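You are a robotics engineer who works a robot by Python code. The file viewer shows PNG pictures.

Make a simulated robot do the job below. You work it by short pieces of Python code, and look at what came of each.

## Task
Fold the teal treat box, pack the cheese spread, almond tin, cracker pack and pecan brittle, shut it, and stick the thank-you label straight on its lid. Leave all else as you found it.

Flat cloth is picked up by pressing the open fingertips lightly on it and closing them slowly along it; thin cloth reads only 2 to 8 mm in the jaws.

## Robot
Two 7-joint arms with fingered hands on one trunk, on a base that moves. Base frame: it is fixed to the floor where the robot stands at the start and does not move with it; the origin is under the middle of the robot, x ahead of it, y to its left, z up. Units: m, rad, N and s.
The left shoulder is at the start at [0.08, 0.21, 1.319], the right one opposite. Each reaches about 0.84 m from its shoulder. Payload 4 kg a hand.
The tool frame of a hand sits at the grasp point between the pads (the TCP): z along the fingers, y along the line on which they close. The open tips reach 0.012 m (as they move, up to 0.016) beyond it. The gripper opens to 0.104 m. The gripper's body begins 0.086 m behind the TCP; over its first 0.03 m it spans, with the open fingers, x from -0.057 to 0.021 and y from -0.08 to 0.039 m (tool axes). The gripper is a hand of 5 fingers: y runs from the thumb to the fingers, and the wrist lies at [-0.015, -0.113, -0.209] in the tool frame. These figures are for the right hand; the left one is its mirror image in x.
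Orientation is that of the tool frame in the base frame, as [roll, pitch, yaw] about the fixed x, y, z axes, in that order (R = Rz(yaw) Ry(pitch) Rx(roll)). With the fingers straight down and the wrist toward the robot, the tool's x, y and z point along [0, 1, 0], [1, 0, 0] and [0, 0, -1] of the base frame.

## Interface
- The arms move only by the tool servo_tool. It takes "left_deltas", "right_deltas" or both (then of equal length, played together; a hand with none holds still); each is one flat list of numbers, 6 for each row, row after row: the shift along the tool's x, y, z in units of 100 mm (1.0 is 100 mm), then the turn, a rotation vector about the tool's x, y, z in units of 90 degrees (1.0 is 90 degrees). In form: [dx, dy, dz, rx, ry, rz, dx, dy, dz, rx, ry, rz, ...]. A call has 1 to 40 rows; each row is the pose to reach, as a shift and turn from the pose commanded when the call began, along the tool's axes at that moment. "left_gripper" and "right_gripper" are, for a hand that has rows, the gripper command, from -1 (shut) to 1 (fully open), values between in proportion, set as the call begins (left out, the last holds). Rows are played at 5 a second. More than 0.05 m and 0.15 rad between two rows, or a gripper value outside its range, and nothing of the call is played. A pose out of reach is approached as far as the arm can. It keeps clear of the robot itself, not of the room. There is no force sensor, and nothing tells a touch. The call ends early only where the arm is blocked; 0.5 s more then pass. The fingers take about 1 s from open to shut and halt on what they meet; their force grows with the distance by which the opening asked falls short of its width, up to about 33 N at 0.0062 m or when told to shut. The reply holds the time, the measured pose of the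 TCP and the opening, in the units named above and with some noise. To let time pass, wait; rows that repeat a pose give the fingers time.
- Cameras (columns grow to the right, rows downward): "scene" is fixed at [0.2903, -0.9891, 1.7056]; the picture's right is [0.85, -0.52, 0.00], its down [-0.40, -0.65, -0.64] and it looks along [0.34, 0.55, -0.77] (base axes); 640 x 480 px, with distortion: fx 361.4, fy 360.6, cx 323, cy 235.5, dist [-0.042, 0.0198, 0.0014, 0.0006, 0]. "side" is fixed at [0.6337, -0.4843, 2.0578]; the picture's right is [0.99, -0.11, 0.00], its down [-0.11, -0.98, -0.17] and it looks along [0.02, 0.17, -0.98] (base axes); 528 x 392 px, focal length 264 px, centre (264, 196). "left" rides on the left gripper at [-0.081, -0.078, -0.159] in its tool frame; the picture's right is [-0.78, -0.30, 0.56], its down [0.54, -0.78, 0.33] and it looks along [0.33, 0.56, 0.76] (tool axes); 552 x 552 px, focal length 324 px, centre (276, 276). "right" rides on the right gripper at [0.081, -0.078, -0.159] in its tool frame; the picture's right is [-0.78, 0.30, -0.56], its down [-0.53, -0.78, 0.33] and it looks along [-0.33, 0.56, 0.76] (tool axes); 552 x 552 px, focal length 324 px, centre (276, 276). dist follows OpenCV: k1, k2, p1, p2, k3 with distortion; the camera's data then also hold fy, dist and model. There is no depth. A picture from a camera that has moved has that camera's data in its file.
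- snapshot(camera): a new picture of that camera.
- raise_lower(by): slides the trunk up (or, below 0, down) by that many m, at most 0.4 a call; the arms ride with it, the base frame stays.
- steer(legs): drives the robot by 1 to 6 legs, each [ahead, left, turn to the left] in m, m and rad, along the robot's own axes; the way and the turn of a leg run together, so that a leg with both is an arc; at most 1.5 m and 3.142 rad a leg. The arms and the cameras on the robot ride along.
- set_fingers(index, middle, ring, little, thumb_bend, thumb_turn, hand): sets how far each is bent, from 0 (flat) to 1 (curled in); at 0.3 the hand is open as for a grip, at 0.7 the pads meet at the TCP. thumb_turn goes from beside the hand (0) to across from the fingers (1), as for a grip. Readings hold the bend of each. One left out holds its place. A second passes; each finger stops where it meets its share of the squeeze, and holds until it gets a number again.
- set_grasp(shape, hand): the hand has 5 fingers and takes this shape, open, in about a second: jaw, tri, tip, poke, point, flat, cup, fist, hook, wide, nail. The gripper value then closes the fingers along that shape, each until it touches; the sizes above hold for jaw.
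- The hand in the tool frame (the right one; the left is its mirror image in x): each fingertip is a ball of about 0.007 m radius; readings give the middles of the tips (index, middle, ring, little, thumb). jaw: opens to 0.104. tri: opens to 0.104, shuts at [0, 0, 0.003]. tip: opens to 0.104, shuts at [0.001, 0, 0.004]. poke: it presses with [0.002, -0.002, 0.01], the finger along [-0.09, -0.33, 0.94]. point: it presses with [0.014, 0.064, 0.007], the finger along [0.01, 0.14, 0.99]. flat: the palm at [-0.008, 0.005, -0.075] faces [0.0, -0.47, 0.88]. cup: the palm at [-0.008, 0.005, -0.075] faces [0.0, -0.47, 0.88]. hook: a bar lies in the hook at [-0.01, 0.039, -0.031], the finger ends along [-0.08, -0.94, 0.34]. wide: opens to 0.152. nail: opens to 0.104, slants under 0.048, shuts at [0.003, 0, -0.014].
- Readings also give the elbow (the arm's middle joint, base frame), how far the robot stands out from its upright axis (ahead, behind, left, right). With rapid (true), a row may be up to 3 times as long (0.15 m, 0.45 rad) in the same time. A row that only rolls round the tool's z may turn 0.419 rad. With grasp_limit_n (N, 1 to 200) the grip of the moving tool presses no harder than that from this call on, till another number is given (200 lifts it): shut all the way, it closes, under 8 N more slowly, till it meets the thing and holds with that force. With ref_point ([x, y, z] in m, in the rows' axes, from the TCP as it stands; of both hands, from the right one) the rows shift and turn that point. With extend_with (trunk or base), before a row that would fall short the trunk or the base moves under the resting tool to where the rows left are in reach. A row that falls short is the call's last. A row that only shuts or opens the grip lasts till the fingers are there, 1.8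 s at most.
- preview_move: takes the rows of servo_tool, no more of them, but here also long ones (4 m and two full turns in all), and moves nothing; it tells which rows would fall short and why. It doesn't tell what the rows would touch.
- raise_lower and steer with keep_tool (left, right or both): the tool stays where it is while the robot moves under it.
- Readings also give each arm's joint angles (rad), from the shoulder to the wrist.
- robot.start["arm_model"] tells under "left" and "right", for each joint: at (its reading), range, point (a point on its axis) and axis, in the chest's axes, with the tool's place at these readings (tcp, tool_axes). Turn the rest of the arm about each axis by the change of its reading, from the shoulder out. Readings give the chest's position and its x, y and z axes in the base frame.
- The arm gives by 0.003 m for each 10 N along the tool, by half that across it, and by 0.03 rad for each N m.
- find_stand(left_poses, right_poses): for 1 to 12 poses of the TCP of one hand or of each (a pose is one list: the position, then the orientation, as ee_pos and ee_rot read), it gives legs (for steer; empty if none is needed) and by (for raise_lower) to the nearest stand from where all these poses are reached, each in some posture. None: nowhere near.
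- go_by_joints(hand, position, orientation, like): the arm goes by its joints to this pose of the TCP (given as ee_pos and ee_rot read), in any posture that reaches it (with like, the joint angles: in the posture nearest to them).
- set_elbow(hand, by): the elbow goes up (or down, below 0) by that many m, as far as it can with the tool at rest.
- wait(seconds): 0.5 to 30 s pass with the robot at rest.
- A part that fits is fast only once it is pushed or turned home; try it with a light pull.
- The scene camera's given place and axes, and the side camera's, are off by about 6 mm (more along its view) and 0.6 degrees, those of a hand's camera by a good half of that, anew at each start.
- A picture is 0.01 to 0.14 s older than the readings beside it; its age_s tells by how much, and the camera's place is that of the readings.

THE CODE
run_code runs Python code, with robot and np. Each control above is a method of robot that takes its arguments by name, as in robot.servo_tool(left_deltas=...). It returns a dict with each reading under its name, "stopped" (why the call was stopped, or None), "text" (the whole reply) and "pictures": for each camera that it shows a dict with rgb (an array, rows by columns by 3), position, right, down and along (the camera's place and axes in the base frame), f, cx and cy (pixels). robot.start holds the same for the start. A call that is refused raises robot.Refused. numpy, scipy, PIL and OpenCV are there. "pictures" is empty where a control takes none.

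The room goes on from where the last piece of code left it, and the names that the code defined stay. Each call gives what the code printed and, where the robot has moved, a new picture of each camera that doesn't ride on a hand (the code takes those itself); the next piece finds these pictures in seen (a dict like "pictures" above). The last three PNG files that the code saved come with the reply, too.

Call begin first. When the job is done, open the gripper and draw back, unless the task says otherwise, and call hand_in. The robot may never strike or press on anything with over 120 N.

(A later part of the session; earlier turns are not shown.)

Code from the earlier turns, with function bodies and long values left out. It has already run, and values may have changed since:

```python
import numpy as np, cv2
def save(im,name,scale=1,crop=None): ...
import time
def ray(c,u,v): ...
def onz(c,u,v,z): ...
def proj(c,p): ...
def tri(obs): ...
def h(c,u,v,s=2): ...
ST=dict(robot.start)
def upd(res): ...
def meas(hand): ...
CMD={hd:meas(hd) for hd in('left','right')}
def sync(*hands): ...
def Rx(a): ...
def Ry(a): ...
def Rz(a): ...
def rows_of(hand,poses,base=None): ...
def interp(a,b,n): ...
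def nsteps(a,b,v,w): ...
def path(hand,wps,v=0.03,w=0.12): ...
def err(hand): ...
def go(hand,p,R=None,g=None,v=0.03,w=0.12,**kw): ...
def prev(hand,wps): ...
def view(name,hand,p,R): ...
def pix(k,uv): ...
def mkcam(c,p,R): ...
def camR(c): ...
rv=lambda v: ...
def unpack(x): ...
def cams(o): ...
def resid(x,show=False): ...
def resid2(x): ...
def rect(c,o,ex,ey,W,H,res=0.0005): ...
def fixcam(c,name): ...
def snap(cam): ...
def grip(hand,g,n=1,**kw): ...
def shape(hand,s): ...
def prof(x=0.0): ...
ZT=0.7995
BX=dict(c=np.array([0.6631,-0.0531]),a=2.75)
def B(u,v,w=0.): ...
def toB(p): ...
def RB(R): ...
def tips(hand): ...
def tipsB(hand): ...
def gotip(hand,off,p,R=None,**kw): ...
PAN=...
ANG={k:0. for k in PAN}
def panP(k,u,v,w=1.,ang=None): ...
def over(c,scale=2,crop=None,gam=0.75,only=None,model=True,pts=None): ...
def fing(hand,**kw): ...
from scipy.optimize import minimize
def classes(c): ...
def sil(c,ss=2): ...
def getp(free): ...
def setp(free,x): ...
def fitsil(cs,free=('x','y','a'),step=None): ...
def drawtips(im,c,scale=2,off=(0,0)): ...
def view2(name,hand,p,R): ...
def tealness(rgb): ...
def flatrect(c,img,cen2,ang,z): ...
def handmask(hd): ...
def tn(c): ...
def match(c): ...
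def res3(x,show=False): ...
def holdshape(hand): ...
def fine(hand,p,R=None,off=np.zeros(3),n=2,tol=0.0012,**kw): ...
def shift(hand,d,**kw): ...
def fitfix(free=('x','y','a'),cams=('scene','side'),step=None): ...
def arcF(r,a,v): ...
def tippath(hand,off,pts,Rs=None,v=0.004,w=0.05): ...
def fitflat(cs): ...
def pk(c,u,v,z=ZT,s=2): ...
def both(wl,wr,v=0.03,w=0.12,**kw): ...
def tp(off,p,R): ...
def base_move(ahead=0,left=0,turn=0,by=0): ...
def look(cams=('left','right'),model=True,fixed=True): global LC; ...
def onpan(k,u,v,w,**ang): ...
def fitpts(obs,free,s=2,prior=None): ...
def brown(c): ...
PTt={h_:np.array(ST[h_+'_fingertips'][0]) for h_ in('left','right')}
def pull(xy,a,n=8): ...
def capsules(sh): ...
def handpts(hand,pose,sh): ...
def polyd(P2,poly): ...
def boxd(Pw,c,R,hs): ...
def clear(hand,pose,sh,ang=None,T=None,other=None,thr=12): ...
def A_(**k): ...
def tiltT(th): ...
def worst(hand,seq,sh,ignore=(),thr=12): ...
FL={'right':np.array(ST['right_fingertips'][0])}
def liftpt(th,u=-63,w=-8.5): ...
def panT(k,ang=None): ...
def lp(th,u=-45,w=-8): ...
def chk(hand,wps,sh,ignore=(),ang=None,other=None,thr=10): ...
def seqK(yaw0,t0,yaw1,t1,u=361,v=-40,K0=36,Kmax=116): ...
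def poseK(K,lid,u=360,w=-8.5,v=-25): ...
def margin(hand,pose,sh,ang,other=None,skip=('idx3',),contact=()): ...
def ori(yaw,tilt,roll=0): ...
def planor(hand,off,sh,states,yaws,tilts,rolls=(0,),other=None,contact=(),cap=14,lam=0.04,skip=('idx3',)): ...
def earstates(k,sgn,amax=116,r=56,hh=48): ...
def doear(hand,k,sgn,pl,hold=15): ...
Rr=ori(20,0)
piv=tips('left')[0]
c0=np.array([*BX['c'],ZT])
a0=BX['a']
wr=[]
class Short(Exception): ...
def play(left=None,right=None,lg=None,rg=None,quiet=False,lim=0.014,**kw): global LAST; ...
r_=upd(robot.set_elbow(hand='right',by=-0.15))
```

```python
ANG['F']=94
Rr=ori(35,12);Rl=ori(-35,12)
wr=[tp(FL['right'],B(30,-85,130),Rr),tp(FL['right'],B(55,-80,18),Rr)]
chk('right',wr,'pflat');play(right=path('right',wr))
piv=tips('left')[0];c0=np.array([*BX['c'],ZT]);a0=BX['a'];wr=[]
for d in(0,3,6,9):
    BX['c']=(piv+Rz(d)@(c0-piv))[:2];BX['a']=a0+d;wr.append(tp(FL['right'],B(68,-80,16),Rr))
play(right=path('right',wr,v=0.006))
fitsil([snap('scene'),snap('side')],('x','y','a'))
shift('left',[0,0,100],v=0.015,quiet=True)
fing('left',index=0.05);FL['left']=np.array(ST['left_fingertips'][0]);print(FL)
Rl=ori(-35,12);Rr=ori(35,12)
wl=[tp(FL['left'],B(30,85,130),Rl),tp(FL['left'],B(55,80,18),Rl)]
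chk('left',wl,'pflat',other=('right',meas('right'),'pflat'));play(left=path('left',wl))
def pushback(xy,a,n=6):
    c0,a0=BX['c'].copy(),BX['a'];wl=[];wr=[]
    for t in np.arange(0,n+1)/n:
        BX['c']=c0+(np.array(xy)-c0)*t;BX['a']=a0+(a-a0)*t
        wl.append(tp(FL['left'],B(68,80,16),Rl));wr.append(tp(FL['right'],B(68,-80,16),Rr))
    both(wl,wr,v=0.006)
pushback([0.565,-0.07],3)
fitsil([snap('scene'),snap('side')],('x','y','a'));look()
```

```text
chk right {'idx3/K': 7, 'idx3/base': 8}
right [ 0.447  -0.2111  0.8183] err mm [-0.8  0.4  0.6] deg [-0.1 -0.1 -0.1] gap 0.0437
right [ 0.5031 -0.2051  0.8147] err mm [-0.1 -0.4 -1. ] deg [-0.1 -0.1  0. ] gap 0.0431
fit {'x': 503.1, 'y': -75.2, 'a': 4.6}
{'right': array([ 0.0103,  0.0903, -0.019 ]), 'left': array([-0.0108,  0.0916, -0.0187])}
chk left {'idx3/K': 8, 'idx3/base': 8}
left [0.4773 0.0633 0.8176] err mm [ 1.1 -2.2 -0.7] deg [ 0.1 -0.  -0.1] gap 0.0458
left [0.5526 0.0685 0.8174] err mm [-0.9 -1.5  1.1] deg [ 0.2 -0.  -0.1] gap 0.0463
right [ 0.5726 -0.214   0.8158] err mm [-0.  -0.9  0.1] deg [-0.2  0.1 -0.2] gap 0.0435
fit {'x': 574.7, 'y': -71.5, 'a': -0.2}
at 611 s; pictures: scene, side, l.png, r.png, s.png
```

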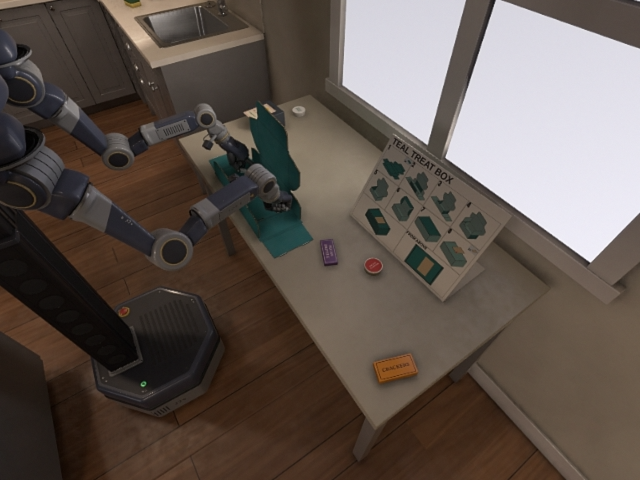

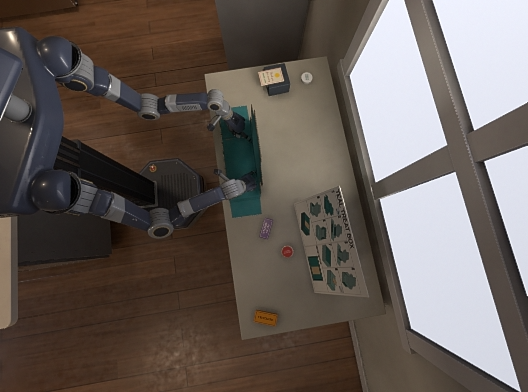

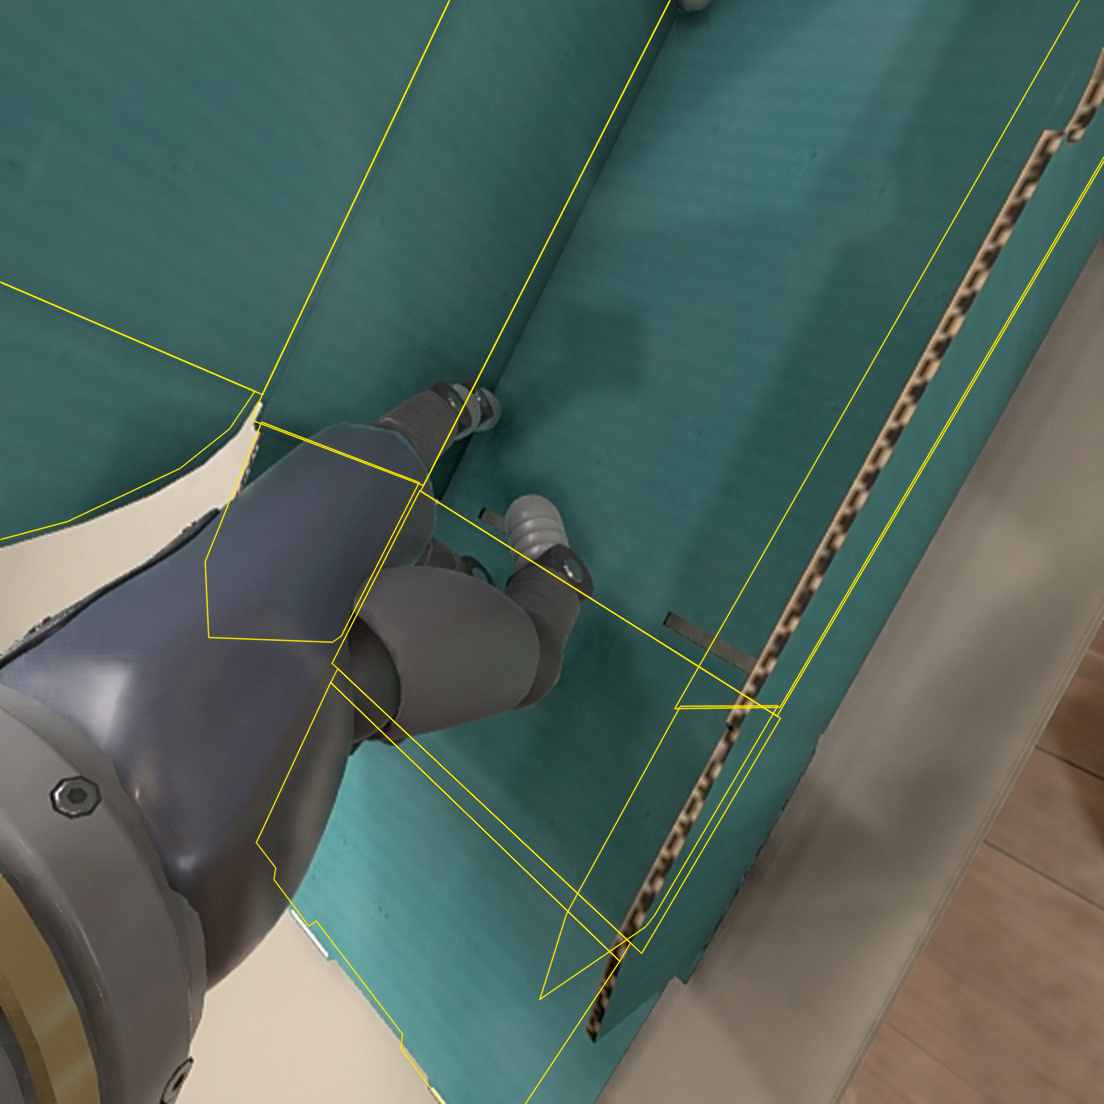

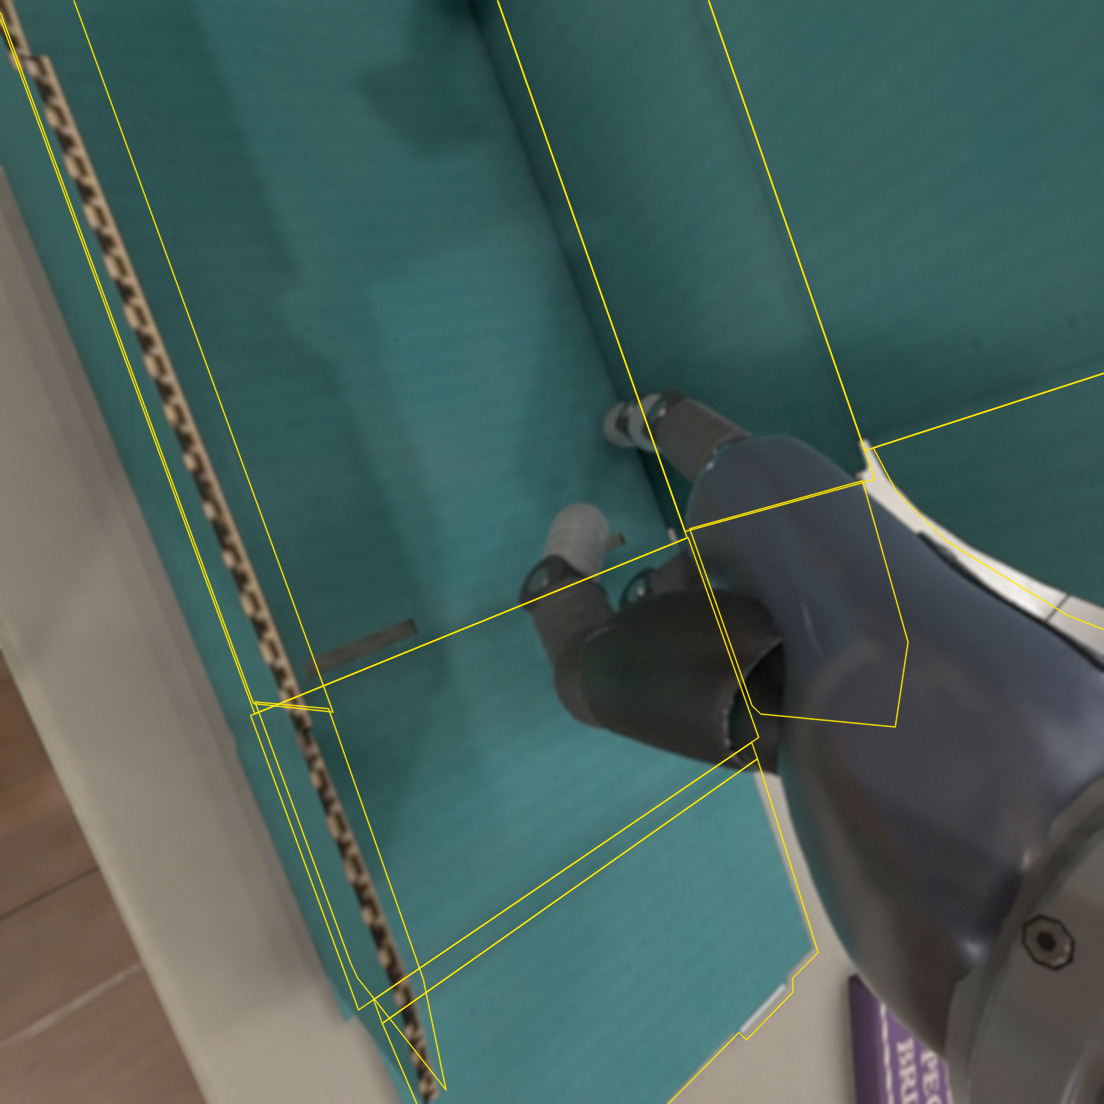

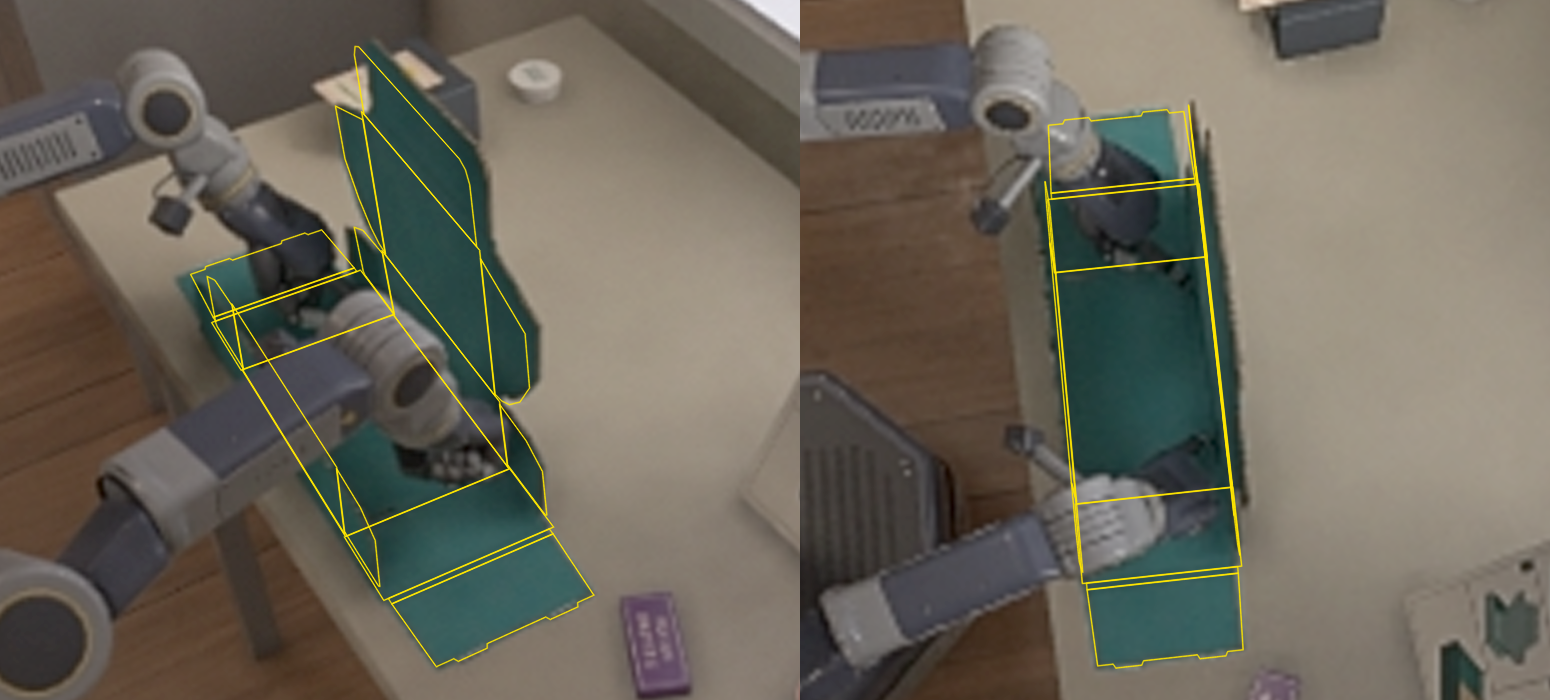

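```python
def fitall(free=('x','y','a','K','lid','F'),cams=('scene','side','left','right')):
    cs=[snap(k) for k in cams];return fitsil(cs,free)
BX['c']=np.array([0.565,-0.072]);BX['a']=3;ANG['lid']=-6
both([tp(FL['left'],B(45,90,60),Rl),tp(FL['left'],B(10,110,130),Rl)],[tp(FL['right'],B(45,-90,60),Rr),tp(FL['right'],B(10,-190,130),Rr)],quiet=True)
fitall()
base_move(0.08)
shape('left','point');PTt['left']=np.array(ST['left_fingertips'][0])
hl=planor('left',PTt['left'],'point',[(B(55,-30,9),None)],range(-90,-19,10),(0,8),(-10,0,10),contact=('base',))
```

```text
fit {'x': 566.5, 'y': -70.5, 'a': 1.1, 'K': 88.4, 'lid': -2.5, 'F': 109.5}
base [0.0726, -0.0676, -0.001] [0.0762, -0.0707, 1.2688]
[((-30, 0, 0), 10)]
at 616 s; pictures: scene, side
```

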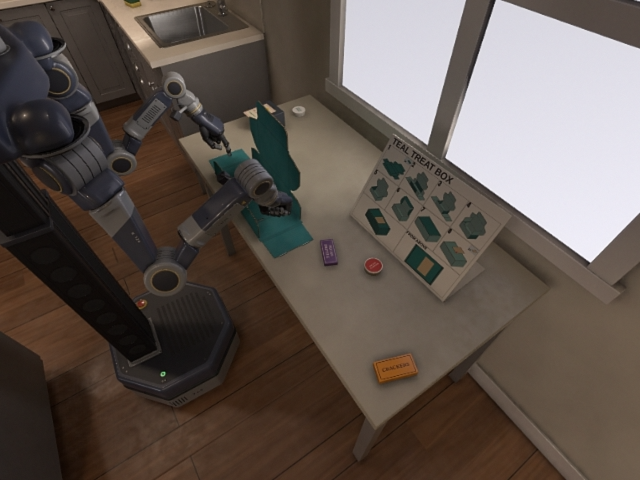

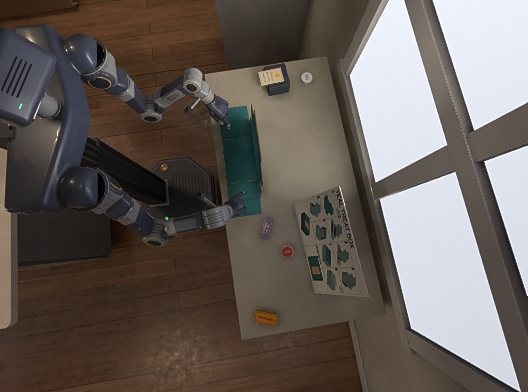

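```python
def freeedges():
    E={}
    for k,(par,hp,d,poly) in PAN.items():
        hs=[(hp,d)] if par else []
        hs+=[(v[1],v[2]) for kk,v in PAN.items() if v[0]==k];pts=[]
        for a,b in zip(poly,poly[1:]+poly[:1]):
            a=np.array(a,float);b=np.array(b,float)
            if any(abs((a-h_)@np.array(dd))<1.1 and abs((b-h_)@np.array(dd))<1.1 for h_,dd in hs): continue
            n=max(1,int(np.linalg.norm(b-a)/6));pts+=[(*(a+(b-a)*(i+.5)/n),1.5,np.linalg.norm(b-a)/n) for i in range(n)]
        if pts: E[k]=np.array(pts)
    return E
FE=freeedges()
def ridge(c):
    t=(classes(c)>0).astype(np.uint8);ks_=11 if c['rgb'].shape[0]==552 else 5
    r_=(cv2.morphologyEx(t,cv2.MORPH_CLOSE,cv2.getStructuringElement(cv2.MORPH_ELLIPSE,(ks_,ks_)))-t).astype(np.float32)
    return cv2.GaussianBlur(r_,(0,0),1.2)+1.5*cv2.GaussianBlur(r_,(0,0),4)
def edgescore(c,rg):
    T={k:panT(k) for k in PAN};Rb=Rz(BX['a']);o_=toB(c['position'])
    Pb=np.vstack([e[:,:3]@T[k][0].T+T[k][1] for k,e in FE.items()]);Ln=np.concatenate([e[:,3] for e in FE.values()]);own=np.concatenate([[k]*len(e) for k,e in FE.items()])
    vis=np.ones(len(Pb),bool)
    for k in PAN:
        if k[0]=='S': continue
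        R,t=T[k];q=(Pb-t)@R;oo=(o_-t)@R;s=(1.5-oo[2])/(q[:,2]-oo[2]+1e-9);m=(s>0)&(s<0.975)&(own!=k)&vis
        if m.any():
            x=oo[:2]+s[m,None]*(q[m,:2]-oo[:2]);vis[np.where(m)[0][polyd(x,PAN[k][3])==0]]=False
    W=Pb@Rb.T/1000+np.array([*BX['c'],ZT]);z=(W-c['position'])@c['along'];vis&=z>0.03
    q=(proj(c,W[vis])-0.5).astype(np.float32)
    if not len(q): return 0
    v=cv2.remap(rg,q[None,:,0],q[None,:,1],cv2.INTER_LINEAR,borderValue=0)[0]
    return (v*Ln[vis]/1000*c['f']/z[vis]).sum()
def fitsil(cs,free=('x','y','a'),step=None,we=4,scan=True):
    cl=[classes(c) for c in cs];rg=[ridge(c) for c in cs];x0=getp(free)
    def f(x):
        setp(free,x);return -sum((sil(c,1 if c['rgb'].shape[0]==552 else 2)*k).sum()+we*edgescore(c,r_) for c,k,r_ in zip(cs,cl,rg))
    st=np.array([3 if k in('x','y') else 1 if k=='a' else 5 for k in free],float) if step is None else np.array(step,float)
    for it in range(2):
        if scan:
            for j,k in enumerate(free):
                if k in('x','y','a'): continue
                g=x0[j]+np.arange(-24,24.1,3) if it==0 else x0[j]+np.arange(-9,9.1,1.5);vals=[]
                for v in g: x=x0.copy();x[j]=v;vals.append(f(x)+0.3*abs(v-x0[j]))
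                x0[j]=g[int(np.argmin(vals))]
        s=minimize(f,x0,method='Nelder-Mead',options=dict(initial_simplex=np.vstack([x0,x0+np.diag(st)]),xatol=0.15,fatol=2,maxfev=60*len(free)));x0=s.x.copy();st=st*0.5
    setp(free,s.x);print('fit',dict(zip(free,np.round(s.x,1).tolist())));return s.x
ANG['F']=94;t0=time.time();fitall();print(time.time()-t0);look(fixed=False)
```

```text
fit {'x': 566.4, 'y': -70.8, 'a': 1.4, 'K': 87.7, 'lid': -1.4, 'F': 94.7}
19.420389652252197
at 616 s; pictures: l.png, r.png
```

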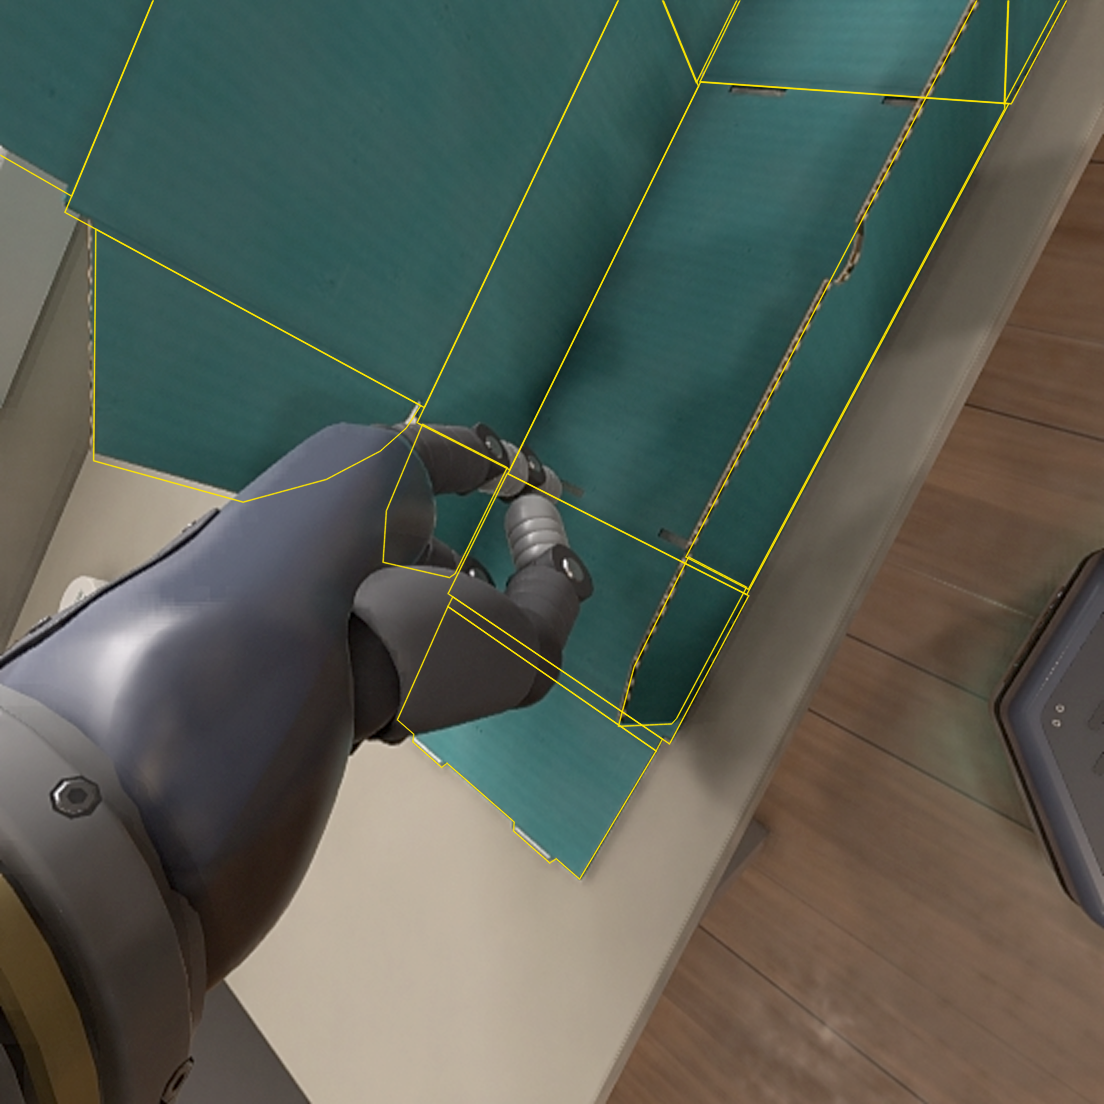

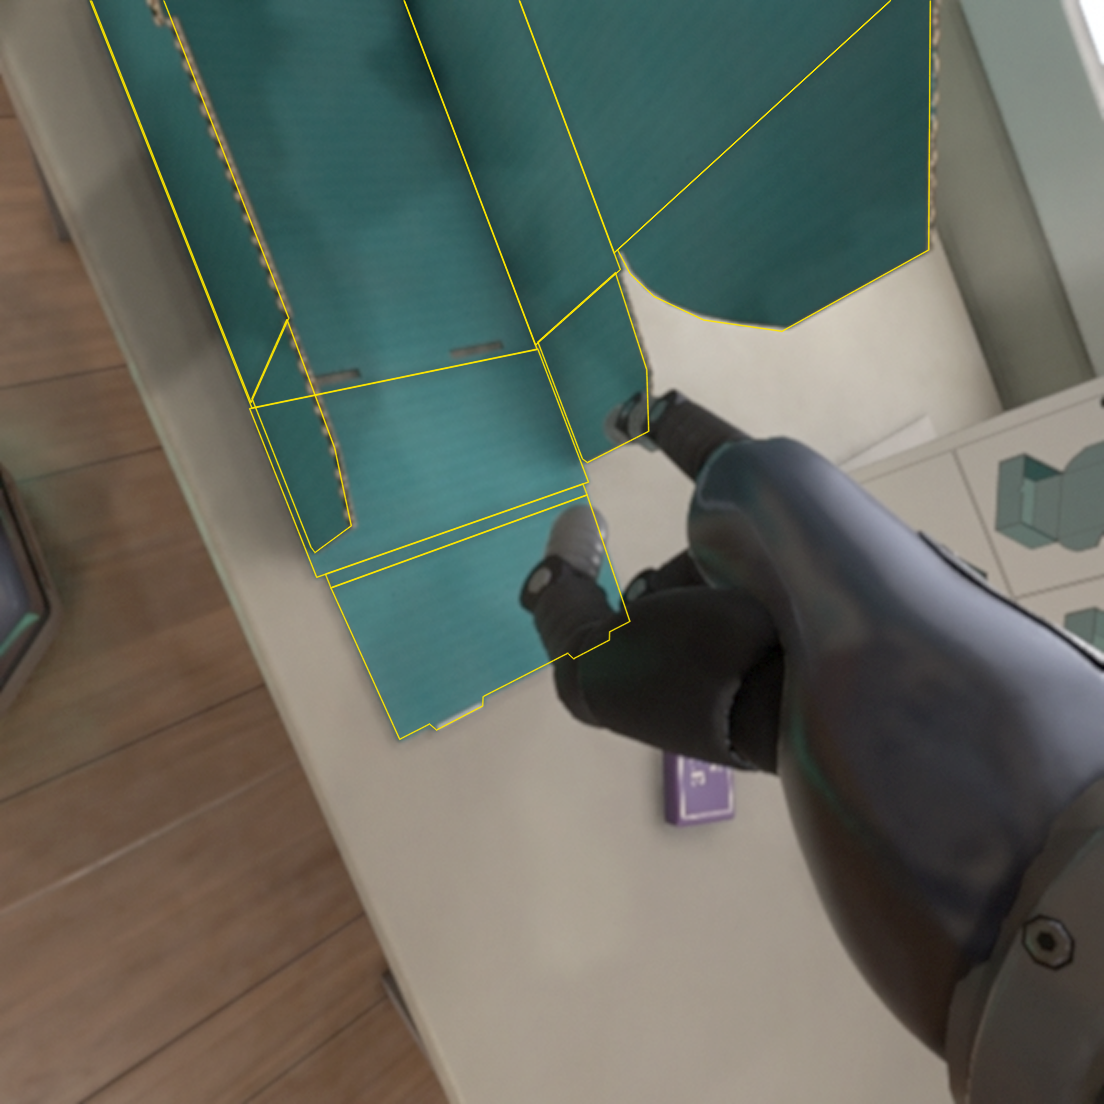

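```python
def holdbase(hand,u,v,R,w=3.5):
    off=PTt[hand]
    wl=[tp(off,B(u-15,v*0.5+(30 if hand=='left' else -30),130),R),tp(off,B(u,v,20),R)]
    chk(hand,wl,'point',('idx3/base',));play(**{hand:path(hand,wl)},quiet=True);gotip(hand,off,B(u,v,w),v=0.004)
holdbase('left',28,-35,ori(-55,6))
oth=('left',meas('left'),'point')
plK=planor('right',FL['right'],'pflat',earstates('KR',-1),range(45,106,15),(0,15,30),(0,15),oth,('KR',))
app=(plK[0][0]+Rz(BX['a'])@np.array([0,-0.04,0.03]),plK[0][1]);wp=[(app[0]+[0,0,0.06],app[1]),app]
chk('right',wp+[plK[0]],'pflat');play(right=path('right',wp),quiet=True);play(right=path('right',plK[:4],v=0.006,w=0.08))
ANG['KR']=40;fitall(('x','y','a','K','lid','KR'));look(fixed=False)
```

```text
chk left {'palm/lid': 8}
left [ 0.5706 -0.0452  0.8147] err mm [1.5 1.5 4.7] deg [-0.7 -0.7  0.1] gap 0.0003
[((45, 30, 15), 7), ((45, 30, 15), 8), ((45, 30, 15), 9), ((45, 15, 15), 9), ((60, 0, 15), 10), ((60, 0, 15), 10), ((60, 0, 15), 10), ((60, 0, 15), 10), ((60, 0, 15), 10)]
chk right {}
right [ 0.5661 -0.3112  0.852 ] err mm [ 1.  -1.2  0.2] deg [ 0.   0.2 -0.4] gap 0.0447
fit {'x': 566.9, 'y': -72.2, 'a': 1.4, 'K': 94.0, 'lid': 2.8, 'KR': 31.4}
at 627 s; pictures: scene, side, l.png, r.png
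```

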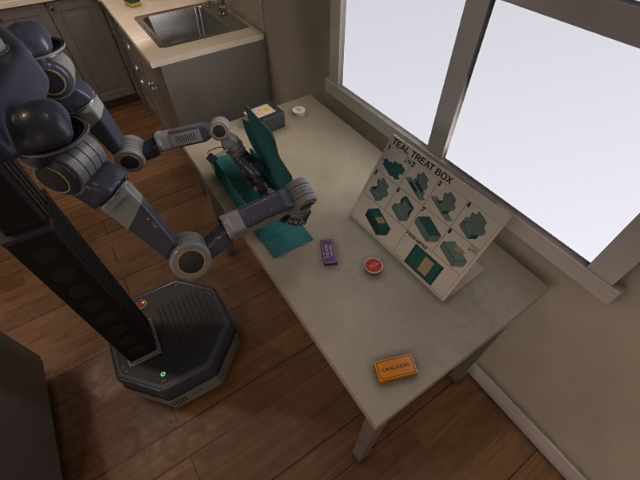

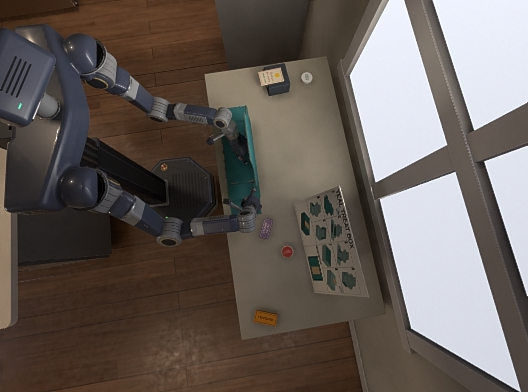

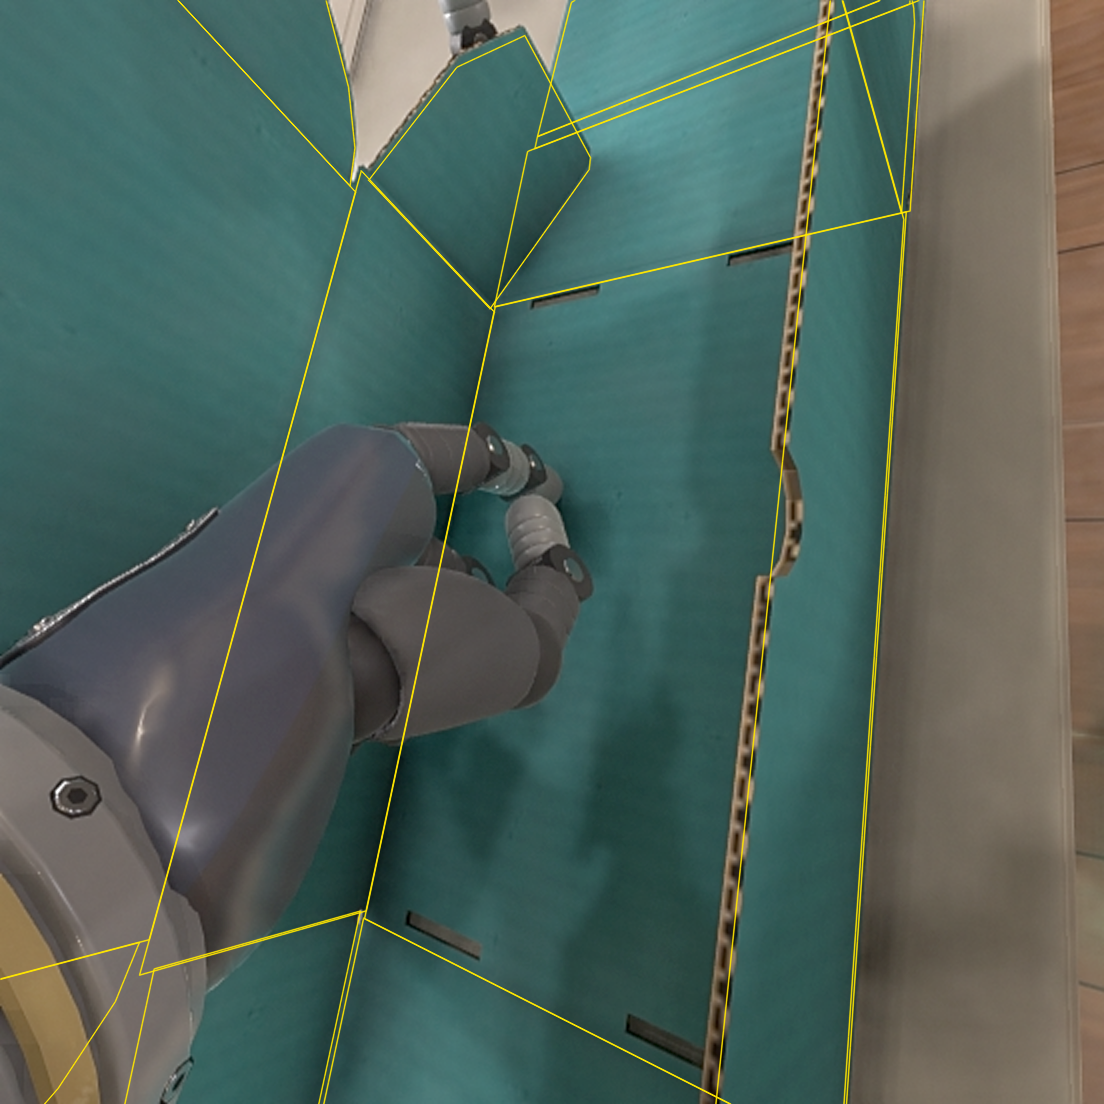

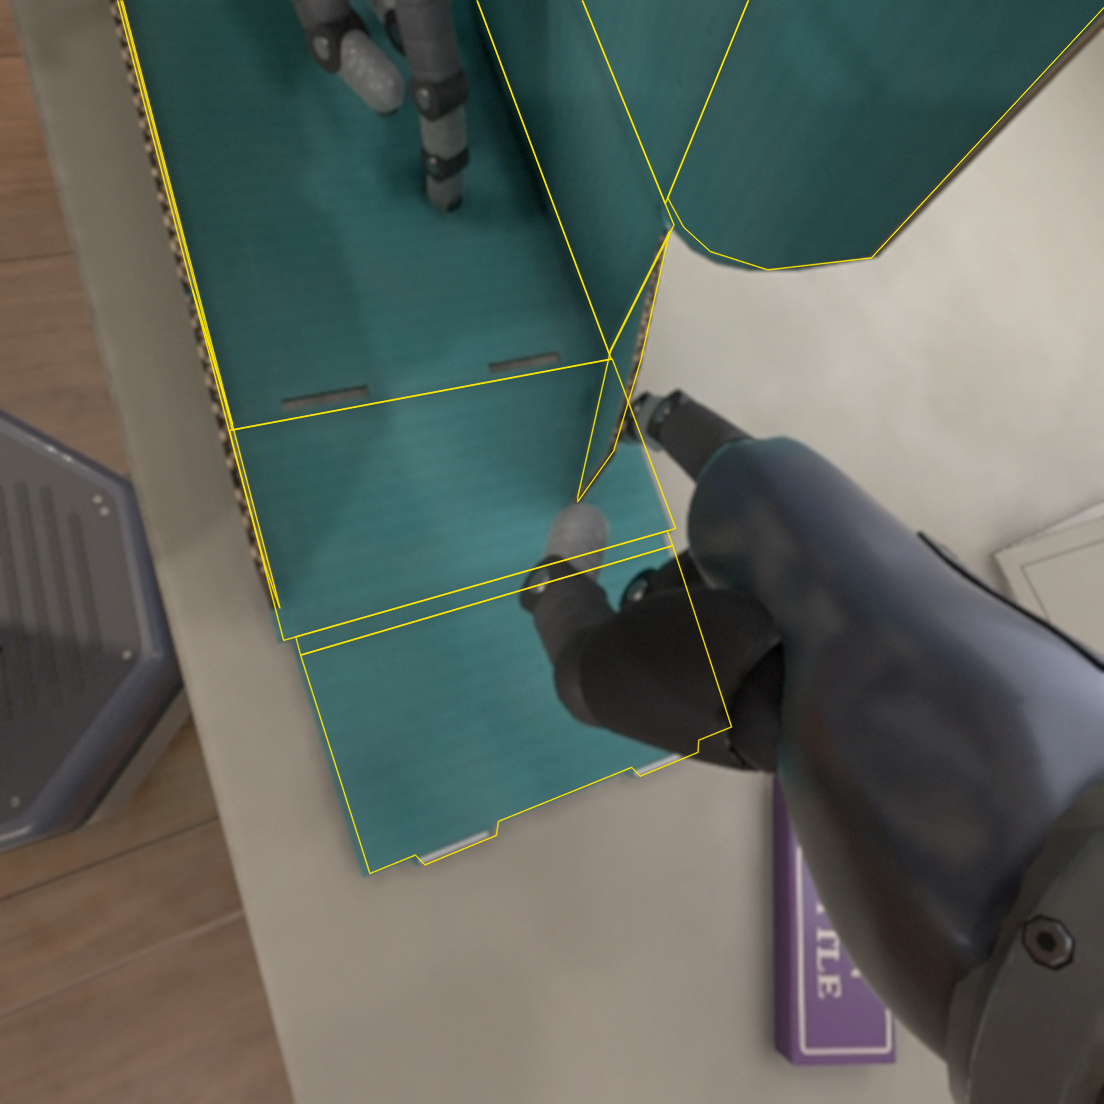

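```python
ANG['K']=91
def earpose(hand,k,sgn,a,R,r=56,hh=48,w=-8.5):
    u=(-76-hh) if k[0]=='F' else (77+hh)
    return tp(FL[hand],onpan(k,u,sgn*(117+r),w,**{k:a}),R)
R_=plK[-1][1]
play(right=path('right',[earpose('right','KR',-1,a,R_) for a in(58,76,90,103,116)],v=0.006,w=0.08))
ANG['KR']=113;fitall(('x','y','a','K','KR'),('left','right'))
upd(robot.wait(seconds=15))
def earback(hand,k,sgn,R):
    ps=[earpose(hand,k,sgn,a,R) for a in(103,90,78)];d=Rz(BX['a'])@np.array([0,sgn*1.,0])
    ps+=[(ps[-1][0]+0.02*d+[0,0,0.01],R),(ps[-1][0]+0.05*d+[0,0,0.07],R)]
    play(**{hand:path(hand,ps,v=0.008)},quiet=True);upd(robot.wait(seconds=1));ANG[k]=90
earback('right','KR',-1,R_)
fitall(('x','y','a','K','lid','KR'));look(fixed=False)
```

```text
right [ 0.5531 -0.2534  0.8265] err mm [ 0.9  0.9 -0. ] deg [ 0.  -0.1  0.1] gap 0.0431
fit {'x': 566.2, 'y': -72.4, 'a': 1.3, 'K': 90.7, 'KR': 113.9}
fit {'x': 566.2, 'y': -70.8, 'a': 1.0, 'K': 89.7, 'lid': 3.2, 'KR': 88.1}
at 651 s; pictures: scene, side, l.png, r.png
```

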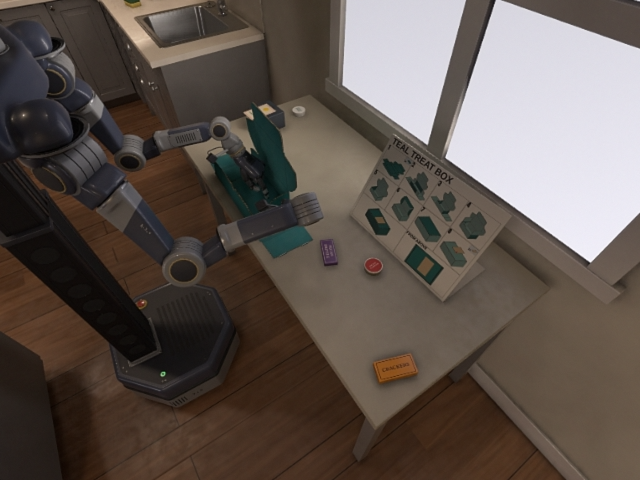

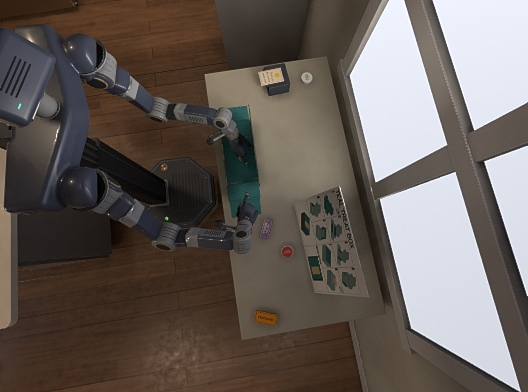

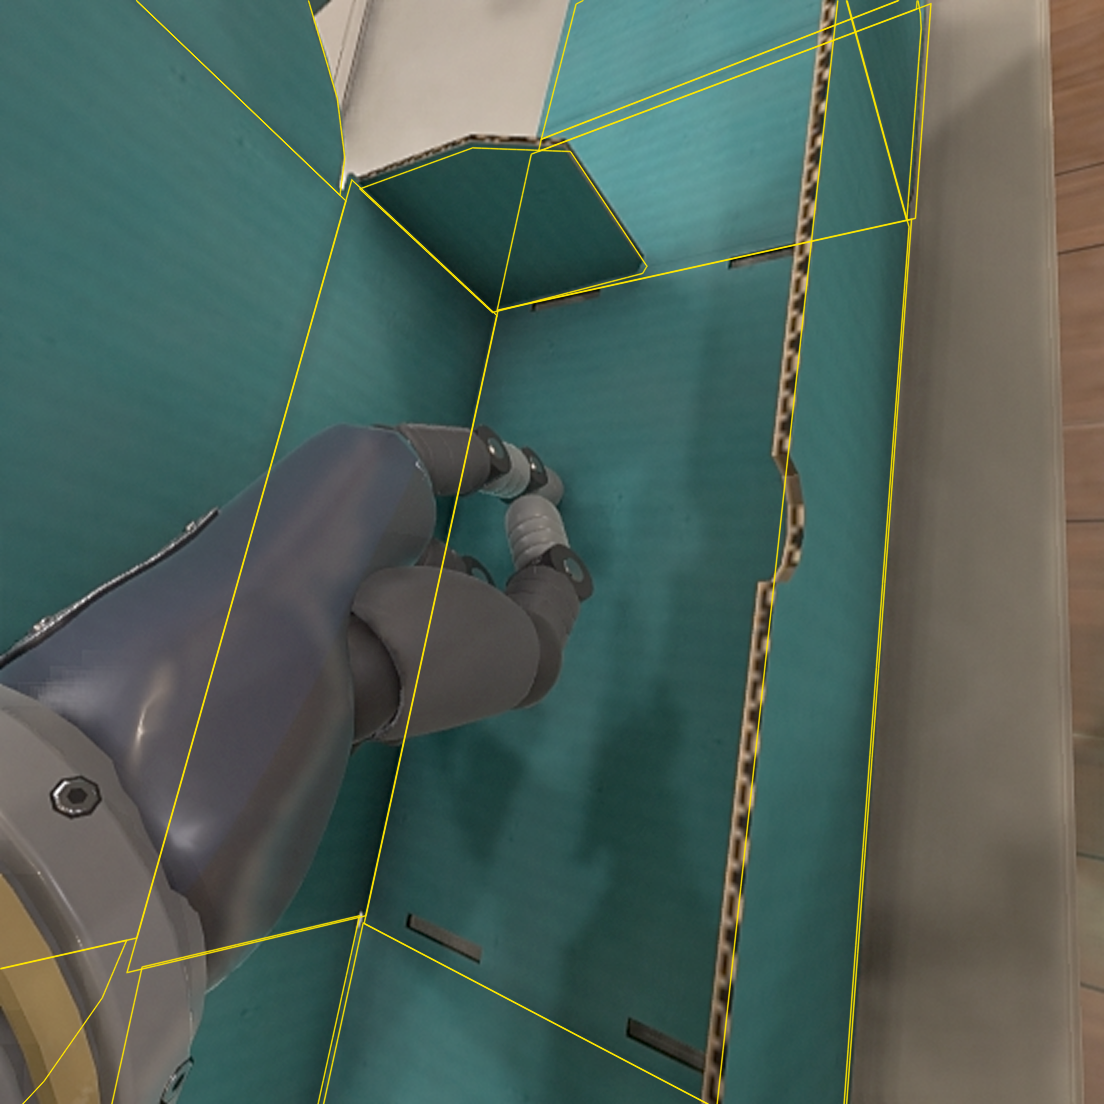

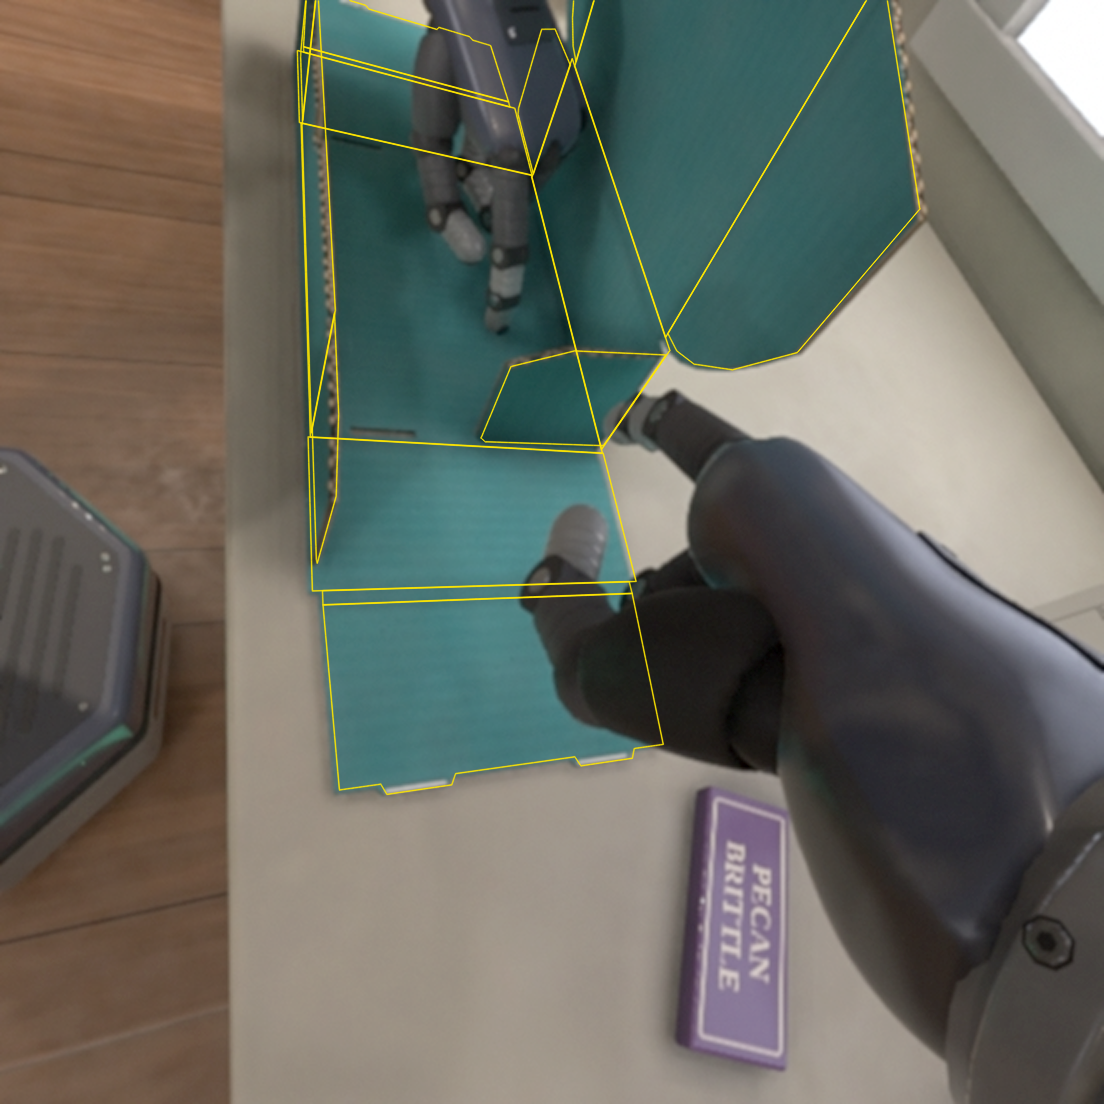

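```python
oth=('left',meas('left'),'point')
plF=planor('right',FL['right'],'pflat',earstates('FR',-1),range(30,106,15),(0,15),(-15,0),oth,('FR',))
app=(plF[0][0]+Rz(BX['a'])@np.array([-0.005,-0.04,0.03]),plF[0][1]);wp=[(CMD['right'][0]+[0,-0.05,0.03],None),(app[0]+[0,0,0.05],app[1]),app]
chk('right',wp+[plF[0]],'pflat',other=oth);play(right=path('right',wp),quiet=True)
R_=plF[-1][1]
play(right=path('right',plF[:-1]+[earpose('right','FR',-1,119,R_)],v=0.006,w=0.08))
ANG['FR']=116;ANG['F']=92;fitall(('x','y','a','F','FR'),('left','right'))
upd(robot.wait(seconds=15))
earback('right','FR',-1,R_)
fitall(('x','y','a','F','FR','KR'));look(fixed=False)
```

```text
[((75, 0, -15), 12), ((75, 0, -15), 14), ((90, 0, -15), 14), ((90, 0, -15), 14), ((105, 0, -15), 13), ((105, 0, -15), 12), ((105, 0, -15), 11), ((105, 0, -15), 10), ((105, 0, -15), 8)]
chk right {}
right [ 0.5913 -0.2564  0.8281] err mm [ 2.9 -4.4 -0.1] deg [ 0.1 -0.1  0.3] gap 0.0418
fit {'x': 599.6, 'y': -35.8, 'a': 9.9, 'F': 85.7, 'FR': 30.7}
fit {'x': 589.2, 'y': -19.1, 'a': 28.2, 'F': 95.5, 'FR': 10.9, 'KR': -4.0}
at 684 s; pictures: scene, side, l.png, r.png
```

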